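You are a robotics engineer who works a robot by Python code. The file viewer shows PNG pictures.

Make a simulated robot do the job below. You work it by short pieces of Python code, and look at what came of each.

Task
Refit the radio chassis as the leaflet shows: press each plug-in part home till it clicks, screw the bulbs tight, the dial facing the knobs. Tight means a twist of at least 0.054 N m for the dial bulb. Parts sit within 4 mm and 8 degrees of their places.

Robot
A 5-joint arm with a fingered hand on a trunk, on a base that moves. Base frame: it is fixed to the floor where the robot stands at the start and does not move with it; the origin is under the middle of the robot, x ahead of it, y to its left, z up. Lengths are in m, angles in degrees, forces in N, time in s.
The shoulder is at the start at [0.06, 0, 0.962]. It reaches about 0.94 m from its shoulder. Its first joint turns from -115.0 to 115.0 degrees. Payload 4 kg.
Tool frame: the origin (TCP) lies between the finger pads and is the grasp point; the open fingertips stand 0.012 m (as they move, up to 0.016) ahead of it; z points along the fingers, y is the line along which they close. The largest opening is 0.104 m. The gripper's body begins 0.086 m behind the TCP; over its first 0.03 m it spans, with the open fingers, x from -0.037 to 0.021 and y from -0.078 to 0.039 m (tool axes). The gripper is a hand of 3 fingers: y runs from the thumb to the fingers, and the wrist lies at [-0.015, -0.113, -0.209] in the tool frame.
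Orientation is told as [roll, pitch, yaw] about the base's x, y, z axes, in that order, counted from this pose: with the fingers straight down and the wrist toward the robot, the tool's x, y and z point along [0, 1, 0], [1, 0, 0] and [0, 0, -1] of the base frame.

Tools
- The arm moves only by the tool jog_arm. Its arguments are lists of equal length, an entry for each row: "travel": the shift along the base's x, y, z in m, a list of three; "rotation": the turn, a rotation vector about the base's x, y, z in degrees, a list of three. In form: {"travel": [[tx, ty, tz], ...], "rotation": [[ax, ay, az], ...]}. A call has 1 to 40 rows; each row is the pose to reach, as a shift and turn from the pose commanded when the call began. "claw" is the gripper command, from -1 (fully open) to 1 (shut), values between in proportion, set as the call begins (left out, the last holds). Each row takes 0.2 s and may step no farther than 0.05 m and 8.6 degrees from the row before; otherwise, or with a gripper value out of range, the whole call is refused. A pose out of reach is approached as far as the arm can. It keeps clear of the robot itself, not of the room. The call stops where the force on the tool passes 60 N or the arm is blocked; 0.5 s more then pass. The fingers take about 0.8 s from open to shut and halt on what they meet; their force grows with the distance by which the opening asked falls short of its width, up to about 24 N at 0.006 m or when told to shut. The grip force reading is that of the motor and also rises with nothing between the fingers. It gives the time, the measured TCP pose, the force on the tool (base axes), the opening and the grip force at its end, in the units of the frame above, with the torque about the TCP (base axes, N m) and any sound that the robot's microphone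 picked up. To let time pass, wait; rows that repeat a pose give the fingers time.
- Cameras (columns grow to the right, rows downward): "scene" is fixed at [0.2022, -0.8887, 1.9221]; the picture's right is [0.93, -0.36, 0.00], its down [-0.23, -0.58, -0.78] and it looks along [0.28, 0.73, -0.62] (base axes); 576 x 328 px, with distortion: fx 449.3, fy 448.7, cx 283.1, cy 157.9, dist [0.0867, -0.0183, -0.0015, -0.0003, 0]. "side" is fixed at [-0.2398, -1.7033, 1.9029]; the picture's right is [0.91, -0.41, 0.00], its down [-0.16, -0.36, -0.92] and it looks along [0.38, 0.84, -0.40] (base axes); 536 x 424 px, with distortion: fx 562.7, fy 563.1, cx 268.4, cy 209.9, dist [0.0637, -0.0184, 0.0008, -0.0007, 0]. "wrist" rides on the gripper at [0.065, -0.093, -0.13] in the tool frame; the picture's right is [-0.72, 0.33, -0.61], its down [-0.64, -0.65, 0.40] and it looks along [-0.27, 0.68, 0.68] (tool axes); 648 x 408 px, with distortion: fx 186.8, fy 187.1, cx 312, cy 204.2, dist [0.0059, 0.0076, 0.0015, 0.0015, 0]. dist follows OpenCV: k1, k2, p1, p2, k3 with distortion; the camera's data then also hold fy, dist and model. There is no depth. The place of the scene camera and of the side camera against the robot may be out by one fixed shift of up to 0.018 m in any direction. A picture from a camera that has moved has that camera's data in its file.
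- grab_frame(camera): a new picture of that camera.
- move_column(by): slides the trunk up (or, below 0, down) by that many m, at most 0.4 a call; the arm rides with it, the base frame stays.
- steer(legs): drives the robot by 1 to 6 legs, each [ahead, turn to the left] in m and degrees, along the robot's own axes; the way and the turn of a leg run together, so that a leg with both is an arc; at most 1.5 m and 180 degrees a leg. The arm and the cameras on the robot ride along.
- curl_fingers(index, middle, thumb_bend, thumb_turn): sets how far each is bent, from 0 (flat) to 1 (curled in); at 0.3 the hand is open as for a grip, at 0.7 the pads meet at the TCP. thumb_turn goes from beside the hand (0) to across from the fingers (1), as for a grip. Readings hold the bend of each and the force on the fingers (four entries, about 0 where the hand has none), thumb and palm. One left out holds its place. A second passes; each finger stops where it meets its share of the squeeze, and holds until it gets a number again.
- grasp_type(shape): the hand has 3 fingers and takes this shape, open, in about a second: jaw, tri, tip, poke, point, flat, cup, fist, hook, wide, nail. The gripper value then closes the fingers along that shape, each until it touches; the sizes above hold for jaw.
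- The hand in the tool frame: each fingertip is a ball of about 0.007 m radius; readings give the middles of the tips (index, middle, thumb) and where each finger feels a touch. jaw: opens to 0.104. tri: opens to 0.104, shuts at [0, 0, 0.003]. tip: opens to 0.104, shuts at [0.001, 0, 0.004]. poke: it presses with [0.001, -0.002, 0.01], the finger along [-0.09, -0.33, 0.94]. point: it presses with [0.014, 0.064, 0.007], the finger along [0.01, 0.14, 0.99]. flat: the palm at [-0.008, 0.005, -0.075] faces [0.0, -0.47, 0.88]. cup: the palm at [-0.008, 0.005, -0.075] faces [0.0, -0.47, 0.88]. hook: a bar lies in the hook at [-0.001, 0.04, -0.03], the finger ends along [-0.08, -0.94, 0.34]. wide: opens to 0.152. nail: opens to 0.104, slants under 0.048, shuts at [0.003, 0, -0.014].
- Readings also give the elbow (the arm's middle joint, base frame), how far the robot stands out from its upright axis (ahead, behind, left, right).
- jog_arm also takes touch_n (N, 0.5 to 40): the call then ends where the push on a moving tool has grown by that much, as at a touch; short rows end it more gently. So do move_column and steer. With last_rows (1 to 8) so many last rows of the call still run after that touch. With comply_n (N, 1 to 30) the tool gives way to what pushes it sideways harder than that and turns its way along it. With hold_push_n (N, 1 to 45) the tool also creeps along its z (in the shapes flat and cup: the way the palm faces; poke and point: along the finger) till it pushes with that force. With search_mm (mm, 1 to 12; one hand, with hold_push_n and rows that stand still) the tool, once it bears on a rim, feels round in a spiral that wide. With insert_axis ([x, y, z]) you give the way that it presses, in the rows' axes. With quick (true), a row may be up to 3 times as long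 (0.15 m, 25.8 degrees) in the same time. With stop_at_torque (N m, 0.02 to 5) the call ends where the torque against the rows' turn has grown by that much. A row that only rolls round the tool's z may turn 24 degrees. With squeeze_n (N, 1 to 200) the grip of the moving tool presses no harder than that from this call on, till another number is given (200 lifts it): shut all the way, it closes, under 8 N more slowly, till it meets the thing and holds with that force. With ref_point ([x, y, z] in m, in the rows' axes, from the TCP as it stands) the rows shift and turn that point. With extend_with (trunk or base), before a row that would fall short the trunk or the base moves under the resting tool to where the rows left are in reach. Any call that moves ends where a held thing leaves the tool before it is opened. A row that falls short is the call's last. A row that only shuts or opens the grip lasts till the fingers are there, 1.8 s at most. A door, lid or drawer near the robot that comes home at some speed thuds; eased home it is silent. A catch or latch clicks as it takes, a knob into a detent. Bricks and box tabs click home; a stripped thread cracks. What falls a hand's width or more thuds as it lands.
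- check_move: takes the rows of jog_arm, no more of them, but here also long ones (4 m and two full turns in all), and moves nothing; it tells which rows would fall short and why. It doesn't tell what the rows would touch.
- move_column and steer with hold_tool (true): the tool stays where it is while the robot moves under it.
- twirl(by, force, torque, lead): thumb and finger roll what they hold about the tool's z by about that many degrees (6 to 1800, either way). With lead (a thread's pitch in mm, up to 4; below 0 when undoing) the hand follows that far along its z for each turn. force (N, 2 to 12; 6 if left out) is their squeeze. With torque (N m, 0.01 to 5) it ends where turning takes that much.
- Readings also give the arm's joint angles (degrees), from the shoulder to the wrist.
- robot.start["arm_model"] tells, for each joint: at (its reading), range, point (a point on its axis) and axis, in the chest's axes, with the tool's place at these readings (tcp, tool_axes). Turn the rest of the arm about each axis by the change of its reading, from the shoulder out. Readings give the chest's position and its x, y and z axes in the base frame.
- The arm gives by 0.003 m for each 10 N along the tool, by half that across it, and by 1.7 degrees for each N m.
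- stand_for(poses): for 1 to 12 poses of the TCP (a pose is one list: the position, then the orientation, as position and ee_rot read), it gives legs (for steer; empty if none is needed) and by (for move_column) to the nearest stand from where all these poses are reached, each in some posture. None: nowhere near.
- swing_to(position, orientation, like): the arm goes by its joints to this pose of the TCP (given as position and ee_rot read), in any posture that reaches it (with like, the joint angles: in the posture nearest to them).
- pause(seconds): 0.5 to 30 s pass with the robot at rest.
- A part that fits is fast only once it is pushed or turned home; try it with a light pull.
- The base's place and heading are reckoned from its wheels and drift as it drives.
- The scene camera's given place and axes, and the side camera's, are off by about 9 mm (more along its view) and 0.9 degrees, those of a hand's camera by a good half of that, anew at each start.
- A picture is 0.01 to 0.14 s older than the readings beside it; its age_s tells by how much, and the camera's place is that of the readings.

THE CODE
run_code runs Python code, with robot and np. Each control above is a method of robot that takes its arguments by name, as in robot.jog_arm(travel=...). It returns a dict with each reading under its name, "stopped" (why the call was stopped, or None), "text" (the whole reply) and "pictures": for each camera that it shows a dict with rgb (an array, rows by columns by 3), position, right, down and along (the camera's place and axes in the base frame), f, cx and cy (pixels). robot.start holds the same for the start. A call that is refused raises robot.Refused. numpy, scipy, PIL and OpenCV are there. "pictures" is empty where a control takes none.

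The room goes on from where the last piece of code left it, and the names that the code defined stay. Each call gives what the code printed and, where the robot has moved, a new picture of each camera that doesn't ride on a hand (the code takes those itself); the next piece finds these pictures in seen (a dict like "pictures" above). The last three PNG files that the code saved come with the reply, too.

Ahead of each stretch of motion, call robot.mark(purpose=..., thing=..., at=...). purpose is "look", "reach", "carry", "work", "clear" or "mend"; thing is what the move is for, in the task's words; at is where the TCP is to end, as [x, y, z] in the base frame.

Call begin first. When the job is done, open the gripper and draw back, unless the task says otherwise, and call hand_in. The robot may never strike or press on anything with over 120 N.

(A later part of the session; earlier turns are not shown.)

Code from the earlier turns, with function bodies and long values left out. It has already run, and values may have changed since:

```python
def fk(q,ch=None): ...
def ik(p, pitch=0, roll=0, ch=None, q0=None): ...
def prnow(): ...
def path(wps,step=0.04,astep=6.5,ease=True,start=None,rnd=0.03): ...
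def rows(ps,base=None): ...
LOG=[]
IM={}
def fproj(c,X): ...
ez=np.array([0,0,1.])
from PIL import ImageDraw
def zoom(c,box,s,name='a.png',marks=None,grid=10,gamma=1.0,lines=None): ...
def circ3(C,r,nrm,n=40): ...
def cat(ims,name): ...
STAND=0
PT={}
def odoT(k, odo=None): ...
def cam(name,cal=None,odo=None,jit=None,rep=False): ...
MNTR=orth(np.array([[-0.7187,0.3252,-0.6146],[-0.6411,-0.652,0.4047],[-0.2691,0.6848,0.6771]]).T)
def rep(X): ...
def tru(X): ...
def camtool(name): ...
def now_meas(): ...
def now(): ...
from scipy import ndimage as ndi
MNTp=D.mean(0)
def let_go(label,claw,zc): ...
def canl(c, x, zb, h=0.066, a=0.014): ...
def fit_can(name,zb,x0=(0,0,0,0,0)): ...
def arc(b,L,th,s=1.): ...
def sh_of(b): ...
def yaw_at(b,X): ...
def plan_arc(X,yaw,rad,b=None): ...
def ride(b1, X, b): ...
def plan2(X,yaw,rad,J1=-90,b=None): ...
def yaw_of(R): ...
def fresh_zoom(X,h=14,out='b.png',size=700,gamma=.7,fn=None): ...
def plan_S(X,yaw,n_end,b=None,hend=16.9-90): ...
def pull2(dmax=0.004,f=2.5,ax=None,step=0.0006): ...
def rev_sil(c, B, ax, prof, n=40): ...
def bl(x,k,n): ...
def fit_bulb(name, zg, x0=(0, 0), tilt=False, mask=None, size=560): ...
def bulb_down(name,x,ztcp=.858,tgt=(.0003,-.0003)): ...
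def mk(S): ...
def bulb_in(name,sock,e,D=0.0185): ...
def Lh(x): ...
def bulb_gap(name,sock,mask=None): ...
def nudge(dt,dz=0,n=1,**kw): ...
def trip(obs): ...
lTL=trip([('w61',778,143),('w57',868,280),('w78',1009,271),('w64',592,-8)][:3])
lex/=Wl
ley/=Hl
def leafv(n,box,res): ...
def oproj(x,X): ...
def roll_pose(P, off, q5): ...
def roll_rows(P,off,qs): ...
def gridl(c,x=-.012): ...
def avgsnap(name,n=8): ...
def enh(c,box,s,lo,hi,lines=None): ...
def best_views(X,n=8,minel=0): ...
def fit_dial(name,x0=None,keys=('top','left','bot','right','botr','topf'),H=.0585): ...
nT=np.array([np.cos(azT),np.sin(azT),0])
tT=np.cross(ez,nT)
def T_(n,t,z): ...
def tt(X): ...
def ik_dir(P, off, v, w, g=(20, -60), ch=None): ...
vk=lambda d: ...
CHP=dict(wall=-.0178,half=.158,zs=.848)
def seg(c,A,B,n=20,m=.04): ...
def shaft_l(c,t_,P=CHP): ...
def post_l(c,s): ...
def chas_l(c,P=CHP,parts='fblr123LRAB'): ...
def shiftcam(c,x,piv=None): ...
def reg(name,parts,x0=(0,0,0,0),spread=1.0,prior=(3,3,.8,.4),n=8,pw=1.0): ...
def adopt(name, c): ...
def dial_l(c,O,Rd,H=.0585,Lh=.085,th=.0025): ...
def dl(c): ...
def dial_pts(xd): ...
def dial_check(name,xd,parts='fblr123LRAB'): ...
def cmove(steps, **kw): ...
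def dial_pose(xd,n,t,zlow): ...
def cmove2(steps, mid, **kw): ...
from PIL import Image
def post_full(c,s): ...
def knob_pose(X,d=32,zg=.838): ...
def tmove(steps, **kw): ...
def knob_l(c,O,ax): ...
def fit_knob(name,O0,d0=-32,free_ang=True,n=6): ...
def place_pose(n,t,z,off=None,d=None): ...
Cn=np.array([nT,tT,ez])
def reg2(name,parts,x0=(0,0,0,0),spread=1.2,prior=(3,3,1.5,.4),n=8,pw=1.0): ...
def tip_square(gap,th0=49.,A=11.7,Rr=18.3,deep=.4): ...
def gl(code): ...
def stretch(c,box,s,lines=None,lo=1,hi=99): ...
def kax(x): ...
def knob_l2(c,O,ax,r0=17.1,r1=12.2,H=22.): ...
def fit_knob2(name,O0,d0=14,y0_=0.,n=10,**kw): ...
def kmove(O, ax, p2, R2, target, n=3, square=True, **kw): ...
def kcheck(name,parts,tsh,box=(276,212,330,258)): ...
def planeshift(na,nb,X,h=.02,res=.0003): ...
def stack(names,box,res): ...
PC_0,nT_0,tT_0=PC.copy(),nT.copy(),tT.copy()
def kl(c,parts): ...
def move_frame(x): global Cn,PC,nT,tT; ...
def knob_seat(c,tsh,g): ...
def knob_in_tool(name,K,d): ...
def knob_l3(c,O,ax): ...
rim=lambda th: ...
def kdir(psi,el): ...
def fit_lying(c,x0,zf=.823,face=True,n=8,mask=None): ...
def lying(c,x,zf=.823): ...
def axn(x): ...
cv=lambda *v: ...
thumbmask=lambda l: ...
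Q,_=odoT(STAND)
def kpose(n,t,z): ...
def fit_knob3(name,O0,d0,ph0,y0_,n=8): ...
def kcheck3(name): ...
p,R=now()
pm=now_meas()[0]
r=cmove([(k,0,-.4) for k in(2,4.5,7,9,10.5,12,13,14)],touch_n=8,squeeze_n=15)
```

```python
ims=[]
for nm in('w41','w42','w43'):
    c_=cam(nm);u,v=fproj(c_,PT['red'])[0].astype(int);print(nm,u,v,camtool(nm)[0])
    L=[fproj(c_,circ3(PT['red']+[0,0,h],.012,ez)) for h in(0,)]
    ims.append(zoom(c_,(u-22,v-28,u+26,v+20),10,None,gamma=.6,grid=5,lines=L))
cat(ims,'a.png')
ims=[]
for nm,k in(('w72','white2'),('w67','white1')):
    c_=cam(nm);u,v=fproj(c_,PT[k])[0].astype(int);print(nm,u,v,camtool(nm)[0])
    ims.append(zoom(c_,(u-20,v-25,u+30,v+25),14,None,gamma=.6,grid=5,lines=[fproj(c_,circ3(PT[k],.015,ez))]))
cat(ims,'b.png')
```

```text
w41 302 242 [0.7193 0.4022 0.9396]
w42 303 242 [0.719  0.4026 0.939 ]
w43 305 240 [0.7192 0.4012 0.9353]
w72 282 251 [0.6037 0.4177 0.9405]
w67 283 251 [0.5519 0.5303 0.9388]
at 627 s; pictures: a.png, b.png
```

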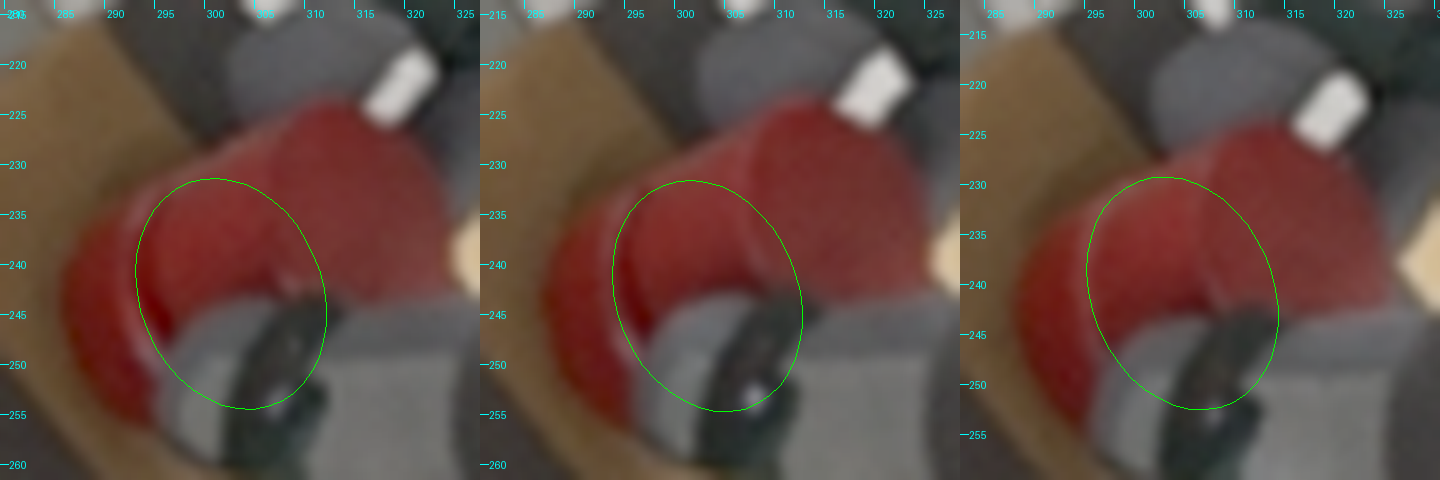

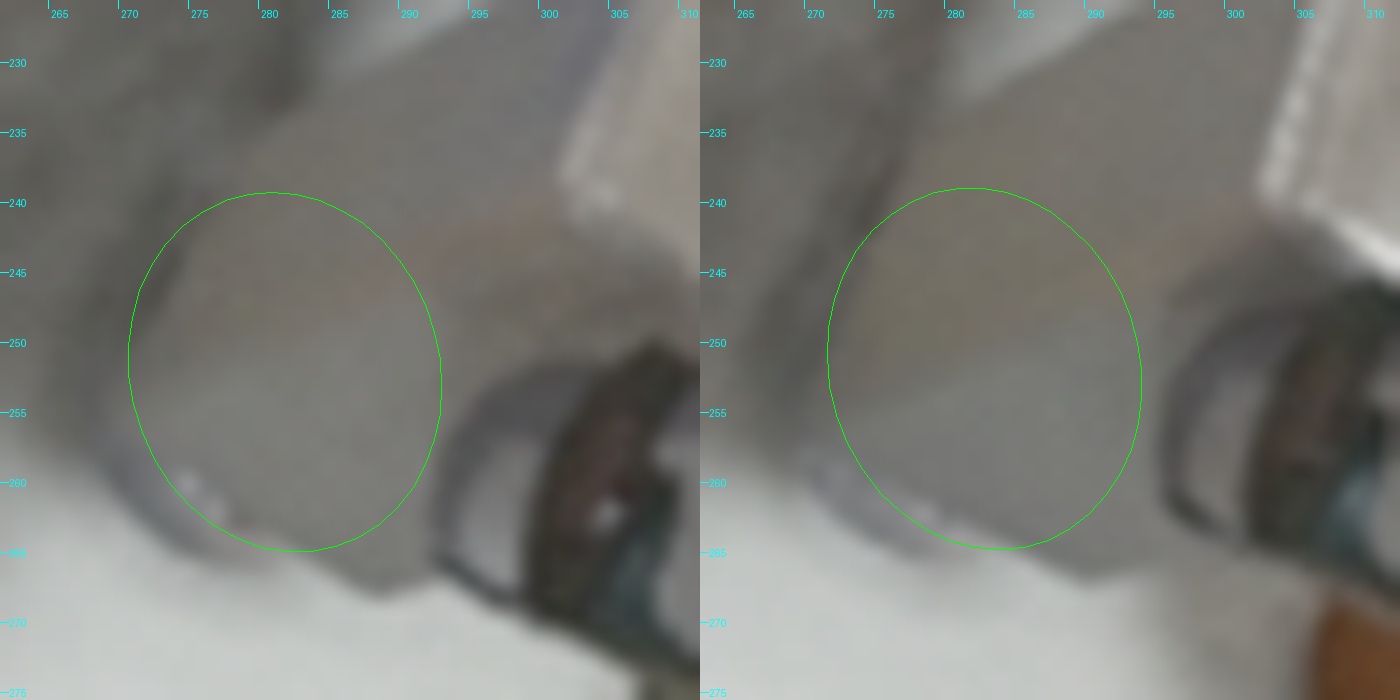

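```python
Xl=lTL+lex*.325+ley*.275
bv=best_views(Xl,40,-90);print(bv)
box_=(.275,.235,.385,.295);res=.0001
ims=[]
for d_,nm,u,v,el in bv[:24]:
    im=Image.fromarray(leafv(nm,box_,.0003)[0]);ImageDraw.Draw(im).text((2,2),nm,fill=(255,0,0));ims.append(im)
Wd,Hh=ims[0].size;S_=Image.new('RGB',(Wd*4,Hh*6))
for i,im in enumerate(ims):S_.paste(im,((i%4)*Wd,(i//4)*Hh))
S_.save('a.png')
```

```text
[(0.308, 'w43', 284, 187, 46), (0.311, 'w41', 283, 189, 47), (0.311, 'w42', 283, 189, 47), (0.324, 'w40', 278, 194, 49), (0.326, 'w24', 287, 233, 54), (0.327, 'w12', 253, 187, 53), (0.336, 'w167', 55, 183, 33), (0.337, 'w139', 65, 70, 40), (0.346, 'w166', 52, 183, 33), (0.354, 'w165', 40, 180, 32), (0.366, 'w154', 42, 170, 39), (0.366, 'w46', 360, 299, 38), (0.371, 'w25', 168, 114, 45), (0.377, 'w72', 312, 172, 37), (0.383, 'w45', 353, 301, 41), (0.39, 'w71', 308, 176, 39), (0.396, 'w75', 313, 179, 38), (0.415, 'w93', 343, 160, 27), (0.417, 'w59', 404, 328, 30), (0.417, 'w92', 343, 161, 28), (0.418, 'w91', 341, 161, 28), (0.419, 'w58', 403, 328, 31), (0.42, 'w89', 342, 164, 28), (0.421, 'w90', 342, 164, 28), (0.421, 'w90b', 342, 164, 28), (0.422, 'w155', 256, 123, 15), (0.422, 'w156', 261, 116, 12), (0.423, 'w147', 125, 245, 15), (0.423, 'w148', 125, 245, 15), (0.424, 'w157', 266, 119, 12), (0.425, 'w28', 90, 50, 38), (0.425, 'w70', 292, 187, 45), (0.427, 'w146', 130, 248, 16), (0.433, 'w51', 389, 327, 33), (0.435, 'w149', 117, 245, 15), (0.435, 'w150', 117, 245, 15), (0.445, 'w83', 427, 339, 26), (0.446, 'w84', 427, 339, 26), (0.447, 'w80', 429, 339, 26), (0.447, 'w82', 428, 338, 25)]
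at 627 s; pictures: a.png
```

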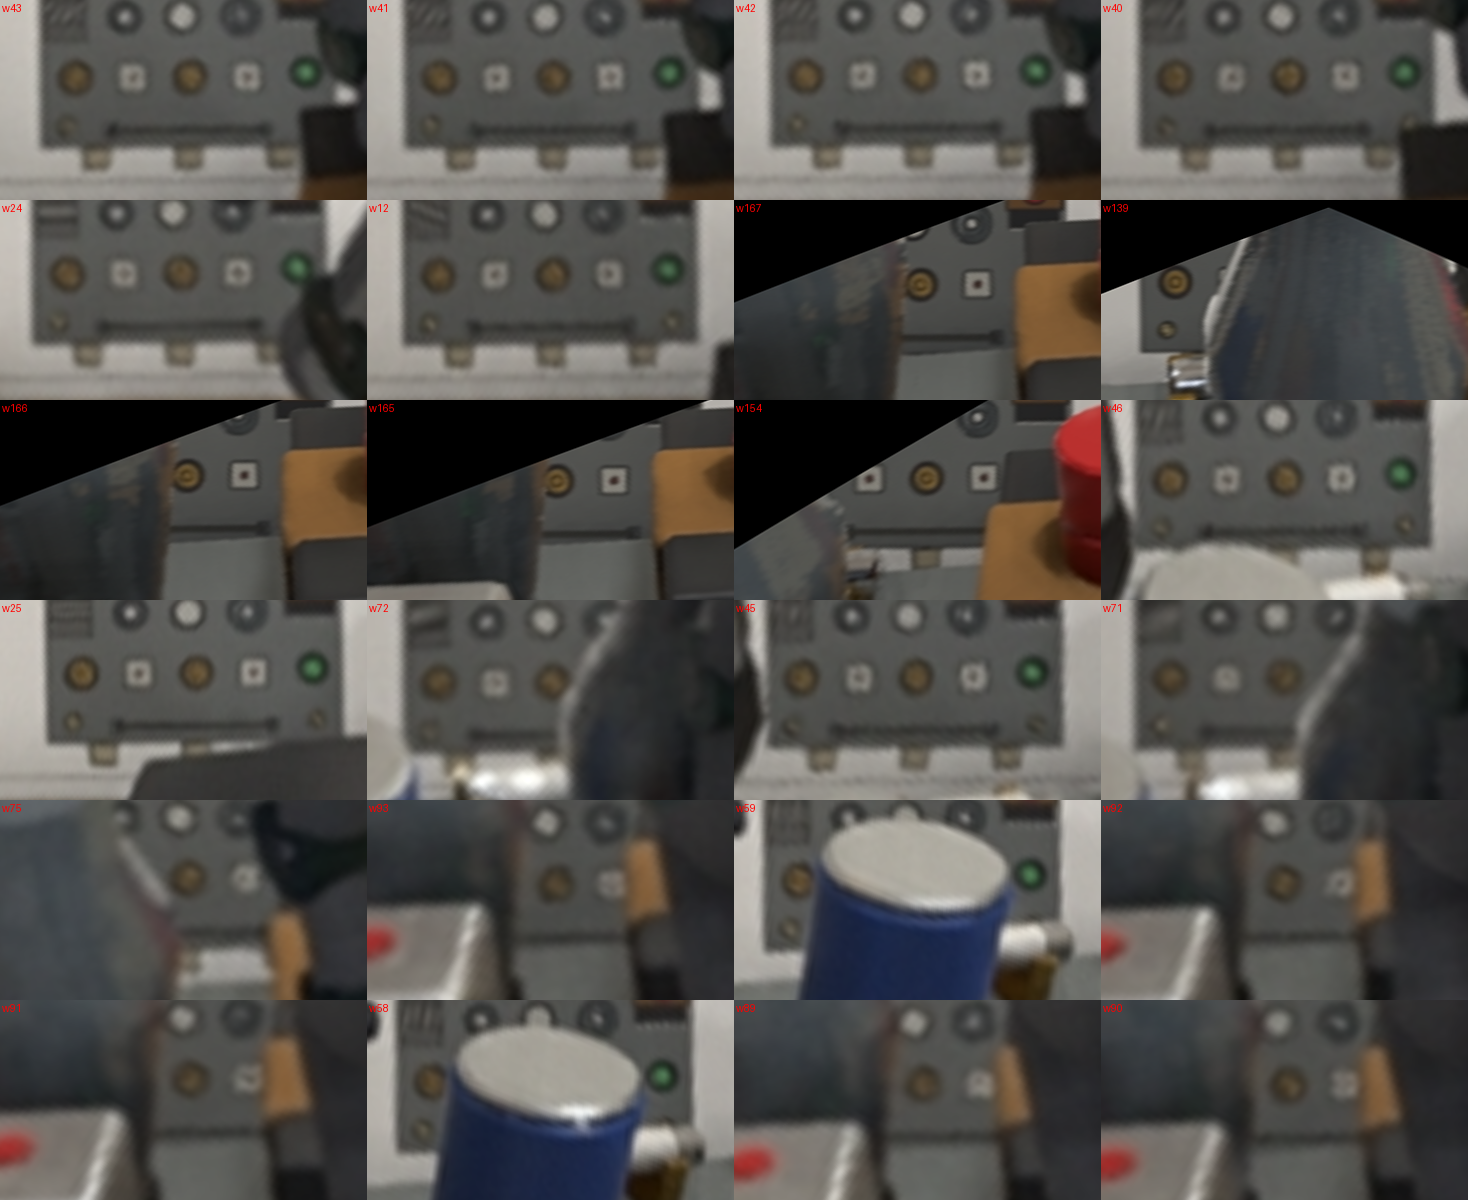

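```python
ims=[]
for nm,bx_ in(('w154',(.315,.262,.355,.294)),('w25',(.292,.262,.332,.294))):
    im=leafv(nm,bx_,.00006)[0].astype(float);im=np.clip((im-30)/(190-30)*255,0,255).astype(np.uint8);ims.append(Image.fromarray(im))
cat(ims,'a.png')
Image.fromarray(IM['w154']['rgb']).crop((0,120,110,220)).resize((1100,1000),Image.BICUBIC).save('b.png')
```

```text
at 627 s; pictures: a.png, b.png
```

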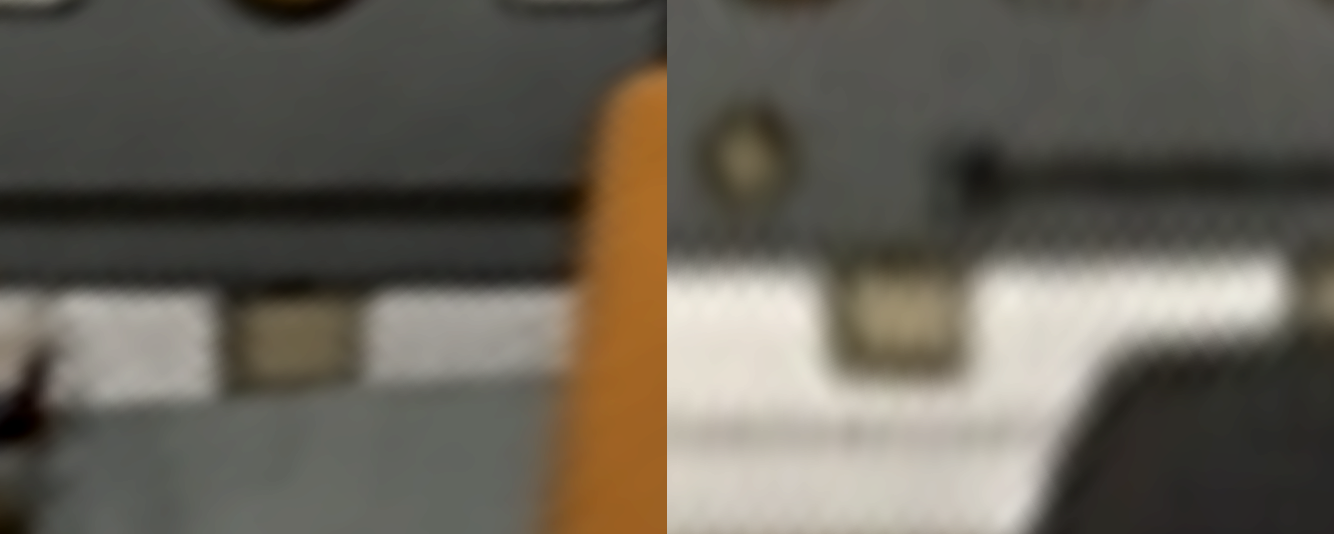

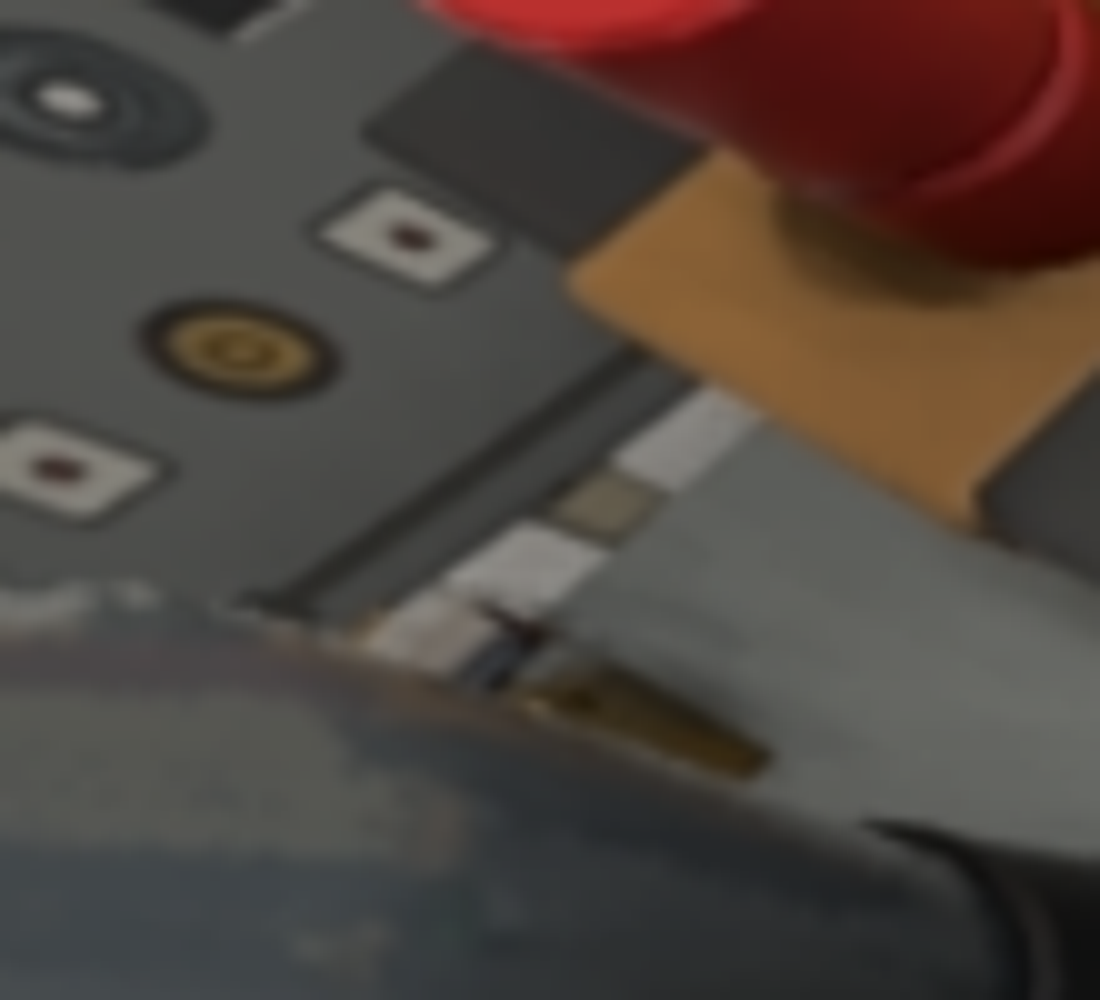

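```python
def tt0(X): d=np.array(X)-np.r_[PC_0[:2],0];return np.array([d@nT_0,d@tT_0,X[2]])
occ=[(tt0(PT[k])[:2],r_,zt) for k,r_,zt in(('black',.025,1.0),('blue',.02,.965),('brown',.02,.975),('red',.016,.95),('green',.016,.96),('white2',.02,.952),('yel2',.018,.95))]
print([(np.round(o[0],3),o[1:]) for o in occ])
TG=[lTL+lex*a+ley*.283 for a in(.3045,.332,.3595)];print([np.round(tt(g),3) for g in TG])
def blocked(C_,G_):
    a,b=tt(C_),tt(G_);S=a+(b-a)*np.linspace(0,1,200)[:,None]
    for c_,r_,zt in occ:
        if np.any((np.linalg.norm(S[:,:2]-c_,axis=1)<r_+.003)&(S[:,2]<zt)):return True
    if np.any((S[:,0]<.215)&(abs(S[:,1])<.16)&(S[:,2]<.873)):return True
    if np.any((S[:,0]>.115)&(S[:,0]<.2)&(S[:,1]<-.088)&(S[:,1]>-.16)&(S[:,2]<.925)):return True
    if np.any((S[:,0]>.175)&(S[:,0]<.2)&(S[:,1]<-.02)&(S[:,1]>-.065)&(S[:,2]<.895)):return True
    return False
Q,_=odoT(STAND);out=[]
for n_ in(-.06,-.03,0,.03):
 for t_ in(-.1,-.14,-.18,-.22):
  for z_ in(.93,.96,.99):
   if n_>-.05 and z_<.985 and t_>-.2: continue
   for a_,b_ in((-22,80),(-15,75),(-15,90),(-8,70),(-8,85),(-8,100),(-22,95),(0,80),(0,95)):
    pp=rep(T_(n_,t_,z_));q,e=ik(pp,a_,b_);Rn=Q@fk(q)[1];c_=dict(IM['w167']);Rc_=Rn@MNTR;c_.update(position=tru(pp)+Rn@MNTp,right=Rc_[:,0],down=Rc_[:,1],along=Rc_[:,2])
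    for i,g in enumerate(TG):
        uv=fproj(c_,np.array([g,g-ley*.001,g+lex*.001]))
        if 25<uv[0,0]<330 and 25<uv[0,1]<385 and not any(blocked(c_['position'],g+lex*s) for s in(-.006,0,.006)):
            J=np.array([uv[2]-uv[0],uv[1]-uv[0]]);ppm=abs(np.linalg.det(J))/np.linalg.norm(J[0]);out.append((round(ppm,2),round(np.linalg.norm(J[0]),2),i,n_,t_,z_,a_,b_,np.round(uv[0])))
out.sort(key=lambda a:-a[0])
for o in out[:14]:print(o)
print()
for o in [o for o in out if o[3]<-.05][:10]:print(o)
```

```text
[(array([ 0.124, -0.057]), (0.025, 1.0)), (array([0.123, 0.007]), (0.02, 0.965)), (array([0.123, 0.069]), (0.02, 0.975)), (array([ 0.157, -0.126]), (0.016, 0.95)), (array([ 0.061, -0.127]), (0.016, 0.96)), (array([ 0.057, -0.063]), (0.02, 0.952)), (array([ 0.057, -0.001]), (0.018, 0.95))]
[array([ 0.241, -0.035,  0.841]), array([ 0.238, -0.062,  0.841]), array([ 0.235, -0.09 ,  0.841])]
(np.float64(0.75), np.float64(0.81), 0, 0, -0.18, 0.99, -22, 80, array([107., 251.]))
(np.float64(0.74), np.float64(0.73), 0, 0, -0.18, 0.99, -22, 95, array([126., 290.]))
(np.float64(0.73), np.float64(0.7), 0, 0, -0.14, 0.99, -22, 95, array([135., 253.]))
(np.float64(0.71), np.float64(0.88), 0, 0, -0.22, 0.99, -15, 75, array([ 99., 284.]))
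(np.float64(0.7), np.float64(0.65), 1, 0, -0.1, 0.99, -22, 95, array([156., 202.]))
(np.float64(0.7), np.float64(0.71), 1, 0, -0.14, 0.99, -22, 80, array([142., 201.]))
(np.float64(0.7), np.float64(0.78), 0, 0, -0.22, 0.99, -15, 90, array([130., 321.]))
(np.float64(0.68), np.float64(0.79), 0, 0.03, -0.18, 0.99, -22, 80, array([127., 257.]))
(np.float64(0.67), np.float64(0.78), 0, 0, -0.18, 0.99, -15, 75, array([123., 246.]))
(np.float64(0.67), np.float64(0.71), 0, 0, -0.18, 0.99, -15, 90, array([140., 282.]))
(np.float64(0.67), np.float64(0.72), 0, 0.03, -0.18, 0.99, -22, 95, array([146., 291.]))
(np.float64(0.66), np.float64(0.69), 0, 0.03, -0.14, 0.99, -22, 95, array([154., 255.]))
(np.float64(0.66), np.float64(0.87), 0, 0.03, -0.22, 0.99, -15, 75, array([117., 289.]))
(np.float64(0.65), np.float64(0.73), 0, 0.03, -0.14, 0.99, -22, 80, array([146., 223.]))
at 627 s; pictures: none, as the robot has not moved
```

```python
from scipy.ndimage import gaussian_filter1d,gaussian_filter
res=.00005;bx_=(.278,.236,.380,.294);outs=[];profs=[]
def blob(im,x,y,r=55,sign=1):
    for _ in range(6):
        yy,xx=np.mgrid[int(y)-r:int(y)+r+1,int(x)-r:int(x)+r+1];s=im[yy,xx];w=np.clip(s-np.percentile(s,45),0,None)*((xx-x)**2+(yy-y)**2<r*r);x,y=(w*xx).sum()/w.sum(),(w*yy).sum()/w.sum()
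    return x,y
for nm in('w43','w41','w42','w40','w24','w12','w25'):
    im=leafv(nm,bx_,res)[0].astype(float);g=(im.mean(2)/255)**2.2
    g2=gaussian_filter(g,30)
    def pk(x,y):
        x=int((x-bx_[0])/res);y=int((y-bx_[1])/res);s=g2[max(0,y-80):y+80,x-80:x+80];j,i=np.unravel_index(s.argmax(),s.shape);return blob(g,x-80+i,max(0,y-80)+j,r=min(85,max(0,y-80)+j-1))
    c1=pk(.3145,.258);c3=pk(.348,.258)
    sx=(c3[0]-c1[0])/(tt0(PT['white1'])[1]-tt0(PT['white2'])[1])/1000;sl=(c3[1]-c1[1])/(c3[0]-c1[0]);xm=(c1[0]+c3[0])/2;ym=(c1[1]+c3[1])/2
    ns=np.arange(15,-60,-.1)
    def prof(t0,t1):
        ts=np.arange(t0,t1,.5);Xs=xm-(ts+.2)*sx;Ys=ym+(58-ns[:,None])*sx+(Xs-xm)*sl;return ndi.map_coordinates(g,[Ys,np.tile(Xs,(len(ns),1))],order=1).mean(1)
    pb=prof(35,65) if nm=='w25' else (prof(35,65)+prof(-65,-35))/2
    if nm=='w25': pb=prof(125,145)
    white=pb[(ns<-28)&(ns>-36)].mean();dark=pb[(ns<-8)&(ns>-12)].mean();i=np.where((pb>(white+dark)/2)&(ns<-10))[0][0];wall=ns[i]
    e=[]
    for t_ in((100,) if nm=='w25' else (100,0)):
        pk_=prof(t_-7,t_+7);m=(ns<-36)&(ns>-47);lo=pk_[(ns<-30)&(ns>-44)].min();i0=np.where((ns<-30)&(ns>-44)&(pk_==lo))[0][0];i=i0+np.where(pk_[i0:]>(lo+white)/2)[0][0];e.append(round(ns[i],1));profs.append((ns-wall,pk_/white,pb/white))
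    print(nm,'scale',round(sx*res*1000,4),'wall',round(wall,1),'knob ends',e,'protrusion',np.round(wall-np.array(e),1))
I=Image.new('RGB',(1200,600),'white');d=ImageDraw.Draw(I)
for x_,a,b in profs:
    d.line([(300-xx*20,580-aa*500) for xx,aa in zip(x_,a)],fill=(200,0,0));d.line([(300-xx*20,580-aa*500) for xx,aa in zip(x_,b)],fill=(0,0,200))
for k in range(-10,45,5):d.line([(300+k*20,570),(300+k*20,590)],fill=0);d.text((300+k*20+2,585),str(k),fill=0)
I.save('a.png')
x,c2,p2,R2=reg2('w143','fr3RB');O=T_(CHP['wall'],0,.848)
L=[seg(c2,O-nT*k/1000+tT*.016,O-nT*k/1000-tT*.016,4,0) for k in(0,23,25,27)]
stretch(c2,(180,330,250,404),12,L).save('b.png');print(tt(c2['position']))
```

```text
w43 scale 0.2772 wall -19.5 knob ends [np.float64(-44.7), np.float64(-45.7)] protrusion [25.2 26.2]
w41 scale 0.2714 wall -21.1 knob ends [np.float64(-45.3), np.float64(-47.7)] protrusion [24.2 26.6]
w42 scale 0.2742 wall -21.3 knob ends [np.float64(-45.3), np.float64(-48.1)] protrusion [24.  26.8]
w40 scale 0.281 wall -17.1 knob ends [np.float64(-43.3), np.float64(-42.2)] protrusion [26.2 25.1]
w24 scale 0.2784 wall -19.3 knob ends [np.float64(-44.7), np.float64(-46.0)] protrusion [25.4 26.7]
w12 scale 0.2826 wall -16.8 knob ends [np.float64(-41.4), np.float64(-41.9)] protrusion [24.6 25.1]
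w25 scale 0.2753 wall -20.5 knob ends [np.float64(-45.9)] protrusion [25.4]
[-0.029  -0.1299  1.0321]
at 627 s; pictures: a.png, b.png
```

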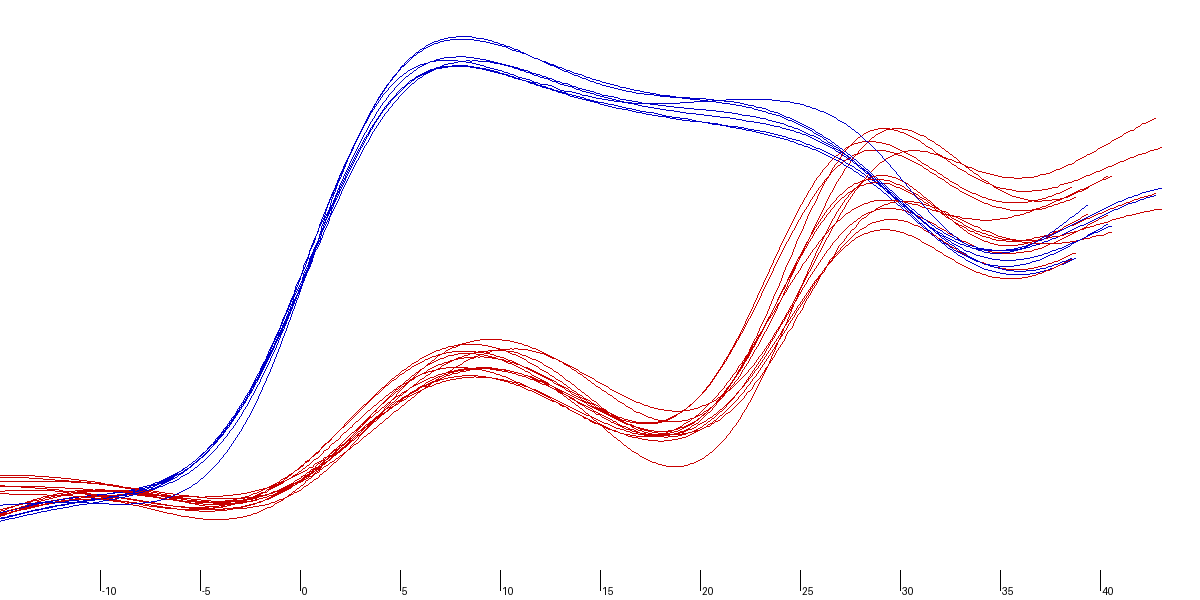

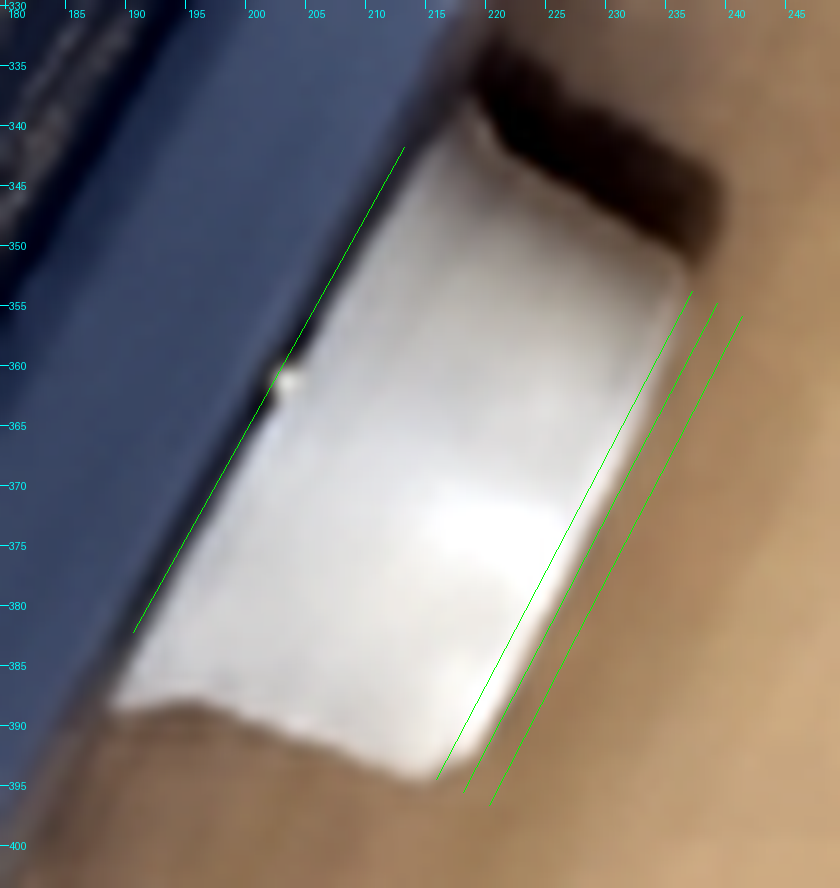

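```python
HP=np.array([[0,.03,.005],[0,-.03,.005],[-.02,.04,-.04],[.02,.04,-.04],[.024,-.06,-.05],[-.028,-.06,-.05],[-.037,.039,-.1],[.021,.039,-.1],[-.037,-.078,-.1],[.021,-.078,-.1],[.065,-.093,-.13],[.085,-.093,-.13],[.065,-.113,-.13],[.065,-.075,-.115],[.04,-.09,-.15],[-.015,-.113,-.209],[.035,-.113,-.209],[-.065,-.113,-.209],[-.015,-.07,-.24],[-.015,-.155,-.18],[.03,-.07,-.15],[-.055,-.07,-.15],[-.015,-.03,-.17],[-.015,-.115,-.13]])
ln=np.cross(lex,ley)
def clear(P_):
    S=np.array([tt(a) for a in P_]);m=1
    def boxd(lo,hi): d=np.maximum(np.array(lo)-S,S-np.array(hi));return np.linalg.norm(np.maximum(d,0),axis=1).min()
    m=min(boxd([-.045,-.16,0],[.2,.16,.875]),boxd([-.005,-.145,0],[.2,.16,.96]),boxd([.09,-.085,0],[.15,.1,1.0]),(S[:,2]-.85).min())
    D=P_-lTL;L_=np.c_[D@lex,D@ley,D@ln];d=np.maximum(np.array([0,0,-.005])-L_,L_-np.array([.416,.305,.005]));return min(m,np.linalg.norm(np.maximum(d,0),axis=1).min())
out=[]
for q1 in np.arange(-66,-50,2.):
 for n_ in(.05,.1,.15,.2,.25,.3):
  pass
for n_ in(.06,.12,.18,.24,.3):
 for t_ in(-.19,-.22,-.25,-.29):
  for z_ in(.88,.91,.95,.99):
   pp=rep(T_(n_,t_,z_))
   for a_ in(-25,-10,5,20,35):
    for b_ in(0,20,40,60,80,100):
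     q,e=ik(pp,a_,b_)
     if e>.001: continue
     Rn=Q@fk(q)[1];c_=dict(IM['w167']);Rc_=Rn@MNTR;c_.update(position=tru(pp)+Rn@MNTp,right=Rc_[:,0],down=Rc_[:,1],along=Rc_[:,2])
     for i,g in enumerate(TG):
        if (g-c_['position'])@c_['along']<.03: continue
        uv=fproj(c_,np.array([g,g-ley*.001,g+lex*.001]))
        if 30<uv[0,0]<330 and 30<uv[0,1]<380:
            J=np.array([uv[2]-uv[0],uv[1]-uv[0]]);ppm=abs(np.linalg.det(J))/np.linalg.norm(J[0])
            if ppm>1.0 and not any(blocked(c_['position'],g+lex*s) for s in(-.006,0,.006)):
                cl=clear(tru(pp)+HP@Rn.T)
                if cl>.015: out.append((round(ppm,2),round(np.linalg.norm(J[0]),2),i,n_,t_,z_,a_,b_,np.round(uv[0]).tolist(),round(cl,3),np.round(tt(c_['position']),3).tolist()))
out.sort(key=lambda a:-a[0])
for o in out[:20]:print([float(x) if np.isscalar(x) else x for x in o])
```

```text
[1.45, 2.05, 0.0, 0.24, -0.19, 0.95, 20.0, 0.0, [50.0, 233.0], 0.017, [0.128, -0.094, 1.04]]
[1.42, 2.72, 2.0, 0.24, -0.25, 0.95, 20.0, 20.0, [36.0, 352.0], 0.06, [0.146, -0.154, 1.058]]
[1.35, 2.37, 1.0, 0.24, -0.22, 0.95, 20.0, 20.0, [52.0, 336.0], 0.036, [0.143, -0.127, 1.058]]
[1.33, 2.61, 1.0, 0.24, -0.22, 0.88, 5.0, 20.0, [57.0, 272.0], 0.023, [0.173, -0.137, 1.016]]
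[1.31, 1.66, 1.0, 0.24, -0.19, 0.95, 20.0, 0.0, [98.0, 250.0], 0.017, [0.128, -0.094, 1.04]]
[1.31, 1.86, 0.0, 0.24, -0.19, 0.99, 20.0, 0.0, [41.0, 261.0], 0.044, [0.128, -0.094, 1.08]]
[1.29, 2.44, 0.0, 0.18, -0.22, 0.88, 5.0, 20.0, [37.0, 191.0], 0.023, [0.115, -0.135, 1.016]]
[1.29, 2.1, 0.0, 0.24, -0.19, 0.95, 20.0, 20.0, [67.0, 321.0], 0.024, [0.14, -0.1, 1.058]]
[1.22, 2.32, 2.0, 0.24, -0.25, 0.99, 20.0, 20.0, [48.0, 373.0], 0.085, [0.146, -0.154, 1.098]]
[1.2, 1.53, 1.0, 0.24, -0.19, 0.99, 20.0, 0.0, [86.0, 274.0], 0.044, [0.128, -0.094, 1.08]]
[1.18, 1.99, 2.0, 0.24, -0.22, 0.88, 5.0, 20.0, [119.0, 272.0], 0.023, [0.173, -0.137, 1.016]]
[1.18, 2.05, 1.0, 0.24, -0.22, 0.99, 20.0, 20.0, [62.0, 357.0], 0.063, [0.143, -0.127, 1.098]]
[1.17, 1.67, 1.0, 0.24, -0.19, 0.95, 20.0, 20.0, [118.0, 319.0], 0.024, [0.14, -0.1, 1.058]]
[1.16, 2.03, 0.0, 0.18, -0.22, 0.95, 20.0, 20.0, [43.0, 264.0], 0.035, [0.085, -0.125, 1.058]]
[1.16, 2.53, 1.0, 0.24, -0.22, 0.88, 5.0, 40.0, [87.0, 356.0], 0.024, [0.184, -0.152, 1.029]]
[1.13, 1.83, 0.0, 0.24, -0.19, 0.99, 20.0, 20.0, [74.0, 343.0], 0.038, [0.14, -0.1, 1.098]]
[1.12, 1.92, 0.0, 0.12, -0.22, 0.88, -10.0, 20.0, [69.0, 122.0], 0.019, [0.094, -0.147, 1.034]]
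[1.11, 1.79, 0.0, 0.18, -0.22, 0.91, 5.0, 0.0, [90.0, 132.0], 0.032, [0.1, -0.126, 1.031]]
[1.11, 1.72, 0.0, 0.18, -0.22, 0.99, 20.0, 0.0, [46.0, 202.0], 0.064, [0.074, -0.118, 1.08]]
[1.1, 2.11, 1.0, 0.24, -0.22, 0.91, 5.0, 20.0, [77.0, 285.0], 0.031, [0.173, -0.137, 1.046]]
at 627 s; pictures: none, as the robot has not moved
```

```python
c_=cam('w154');im,uv=leafv('w154',(.322,.272,.346,.29),.00003)
g=(im.astype(float)/255);a=np.clip((g-.08)/(.5-.08),0,1);Image.fromarray((a*255).astype(np.uint8)).save('a.png')
J=fproj(c_,np.array([TG[1],TG[1]-ley*.001,TG[1]+lex*.001]));print(J-J[0])
Image.fromarray((np.clip((IM['w154']['rgb'][160:182,46:76]/255.-.08)/.42,0,1)*255).astype(np.uint8)).resize((1200,880),Image.NEAREST).save('b.png')
```

```text
[[ 0.      0.    ]
 [-1.3374 -0.5682]
 [ 0.8564 -0.6215]]
at 627 s; pictures: a.png, b.png
```

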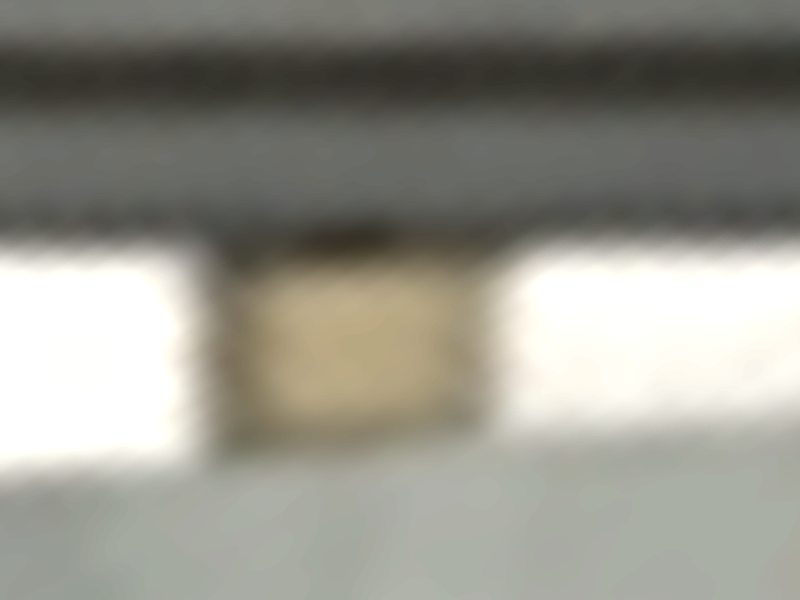

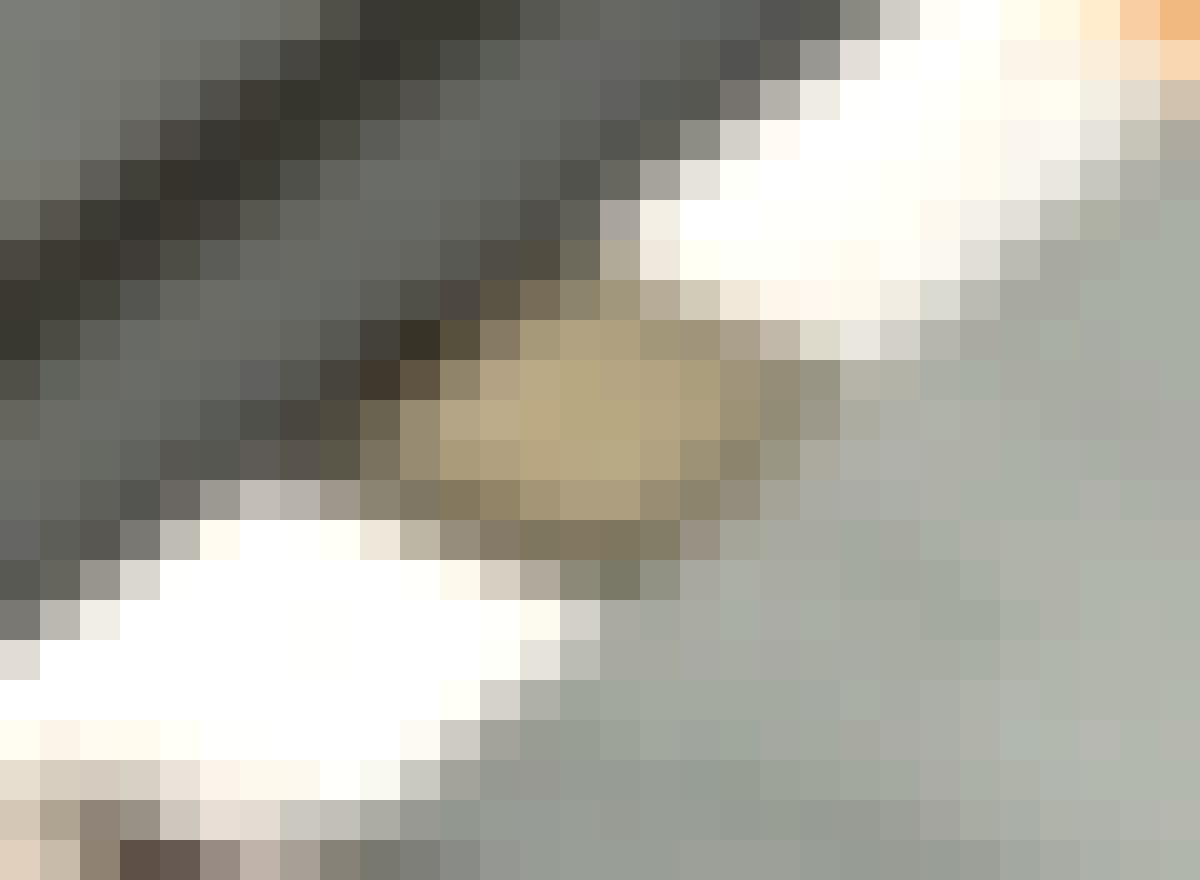

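```python
TH=np.array([0,-.0585,.002]);Q,_=odoT(STAND)
def brace(tk,td,zz=-.02,zt=.846,g=(45,25)):
    A=T_(-.0505,tk,zt);B_=T_(.0025,td,.9305);D=B_-A;L_=np.linalg.norm(D);v=np.array([.003,np.sqrt(L_**2-zz**2),zz]);v/=np.linalg.norm(v)
    x,R,q,e=ik_dir(rep(A),TH,v,Q.T@D/L_,g);return x,R,q,e,L_
for td in(.072,.066):
  for zz in(-.012,-.02,-.028):
    xb,Rb,q,e,L_=brace(.1,td,zz);f=lambda o:np.round(tt(tru(xb[:3]+Rb@np.array(o))),3)
    print(td,zz,np.round(xb,3),np.round(q),round(e,4),round(L_,4),'y',np.round((Cn@Q@Rb)[:,1],2),'z',np.round((Cn@Q@Rb)[:,2],2),'idx',f([0,.0585,.002]),'cam',f(MNTp),'wrist',f([-.015,-.113,-.209]),'body',f([-.037,-.078,-.086]))
xb,Rb,q,e,L_=brace(.1,.07,-.022)
p,R=now();a,b=prnow()
w1=np.r_[p-.045*R[:,2]-Q.T@nT*.008,a,b];hov=np.r_[xb[:3]-.028*Rb[:,2],xb[3:]];w2=np.r_[rep(T_(-.075,-.02,.925)),15,55]
ps=path([w1,w2,hov,xb],.04,7.5,rnd=.03);print(len(ps))
print(robot.check_move(**rows(ps))['text'][:600])
for pp,RR in ps:print(np.round(tt(tru(pp+RR@[0,.0585,.002])),3),np.round(tt(tru(pp+RR@TH)),3))
```

```text
0.072 -0.012 [ 0.496  0.513  0.891 54.406 23.412] [-90.  51. 130. -93.  23.] 0.0 0.1036 y [ 0.61 -0.26  0.75] z [ 0.79  0.31 -0.53] idx [0.021 0.069 0.934] cam [-0.182  0.127  0.916] wrist [-0.248  0.035  0.912] body [-0.128  0.044  0.864]
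0.072 -0.02 [ 0.499  0.515  0.888 49.658 22.487] [-90.  48. 131. -85.  22.] 0.0 0.1036 y [ 0.67 -0.24  0.7 ] z [ 0.74  0.3  -0.6 ] idx [0.028 0.072 0.928] cam [-0.176  0.129  0.925] wrist [-0.242  0.036  0.929] body [-0.126  0.044  0.871]
0.072 -0.028 [ 0.502  0.517  0.885 44.847 21.746] [-90.  45. 131. -77.  22.] 0.0 0.1036 y [ 0.73 -0.23  0.65] z [ 0.69  0.29 -0.67] idx [0.034 0.073 0.922] cam [-0.169  0.13   0.935] wrist [-0.234  0.037  0.946] body [-0.124  0.045  0.878]
0.066 -0.012 [ 0.497  0.51   0.89  55.321 26.851] [-90.  52. 130. -94.  27.] 0.0 0.1054 y [ 0.6  -0.31  0.74] z [ 0.79  0.34 -0.5 ] idx [0.02  0.064 0.932] cam [-0.183  0.124  0.916] wrist [-0.249  0.032  0.905] body [-0.129  0.043  0.859]
0.066 -0.02 [ 0.5    0.512  0.888 50.552 25.781] [-90.  49. 130. -87.  26.] 0.0 0.1054 y [ 0.66 -0.29  0.69] z [ 0.75  0.33 -0.58] idx [0.027 0.066 0.927] cam [-0.177  0.125  0.926] wrist [-0.244  0.033  0.923] body [-0.127  0.044  0.867]
0.066 -0.028 [ 0.502  0.514  0.885 45.73  24.924] [-90.  46. 131. -79.  25.] 0.0 0.1054 y [ 0.72 -0.27  0.64] z [ 0.7   0.32 -0.64] idx [0.033 0.068 0.921] cam [-0.17   0.127  0.935] wrist [-0.236  0.035  0.94 ] body [-0.125  0.044  0.874]
17
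every row is in reach
fingertips at the last pose, as now bent (base frame): [[0.516, 0.517, 0.9], [0.467, 0.475, 0.919], [0.488, 0.514, 0.874]]
[-0.039 -0.156  0.829] [-0.035 -0.06   0.896]
[-0.052 -0.158  0.852] [-0.057 -0.059  0.915]
[-0.05  -0.147  0.863] [-0.068 -0.045  0.919]
[-0.047 -0.134  0.873] [-0.077 -0.031  0.921]
[-0.043 -0.12   0.883] [-0.085 -0.018  0.922]
[-0.04  -0.106  0.893] [-0.094 -0.006  0.923]
[-0.038 -0.09   0.904] [-0.101  0.006  0.923]
[-0.034 -0.075  0.913] [-0.106  0.017  0.922]
[-0.029 -0.058  0.921] [-0.109  0.027  0.918]
[-0.023 -0.041  0.926] [-0.108  0.038  0.912]
[-0.016 -0.024  0.93 ] [-0.105  0.047  0.903]
[-0.009 -0.006  0.934] [-0.099  0.057  0.894]
[-0.003  0.012  0.937] [-0.093  0.066  0.885]
[0.002 0.03  0.94 ] [-0.085  0.076  0.877]
[0.008 0.05  0.941] [-0.075  0.086  0.867]
[0.019 0.066 0.935] [-0.06   0.096  0.854]
[0.029 0.07  0.926] [-0.05   0.1    0.846]
at 627 s; pictures: scene, side
```

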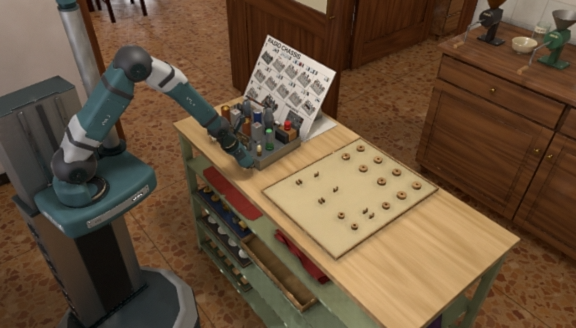

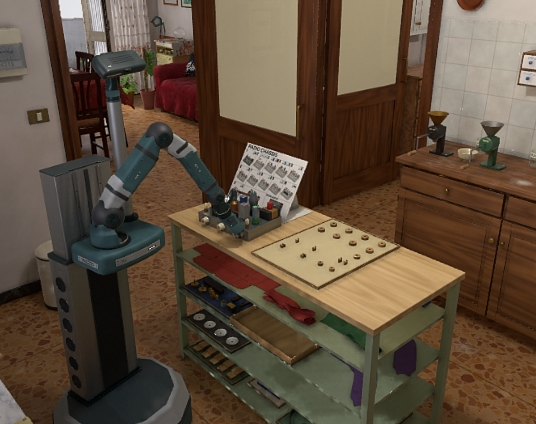

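```python
prnow()
```

```text
at 627 s; pictures: none, as the robot has not moved
```

```python
print(now()); print(now_meas())
x=now()
print(type(x))
fs=robot.grab_frame(camera='scene')
print(fs.keys())
from PIL import Image
for nm in ['scene','side','wrist']:
    f=robot.grab_frame(camera=nm)
    p=f['pictures'][nm] if 'pictures' in f else f
    im=Image.fromarray(p['rgb']); im=im.resize((im.width*2,im.height*2),Image.LANCZOS); im.save(nm+'_n.png')
print(f['text'][:1500])
```

```text
(array([0.556 , 0.339 , 0.8503]), array([[ 0.9143,  0.2922,  0.2804],
       [ 0.0487, -0.7667,  0.6401],
       [ 0.4021, -0.5716, -0.7153]]))
(array([0.5532, 0.3388, 0.851 ]), array([[ 0.9157,  0.2899,  0.2782],
       [ 0.0486, -0.7672,  0.6396],
       [ 0.3989, -0.5721, -0.7166]]))
<class 'tuple'>
dict_keys(['stopped', 'text', 'taken', 'pictures'])
taken
at 627 s; pictures: scene_n.png, side_n.png, wrist_n.png
```

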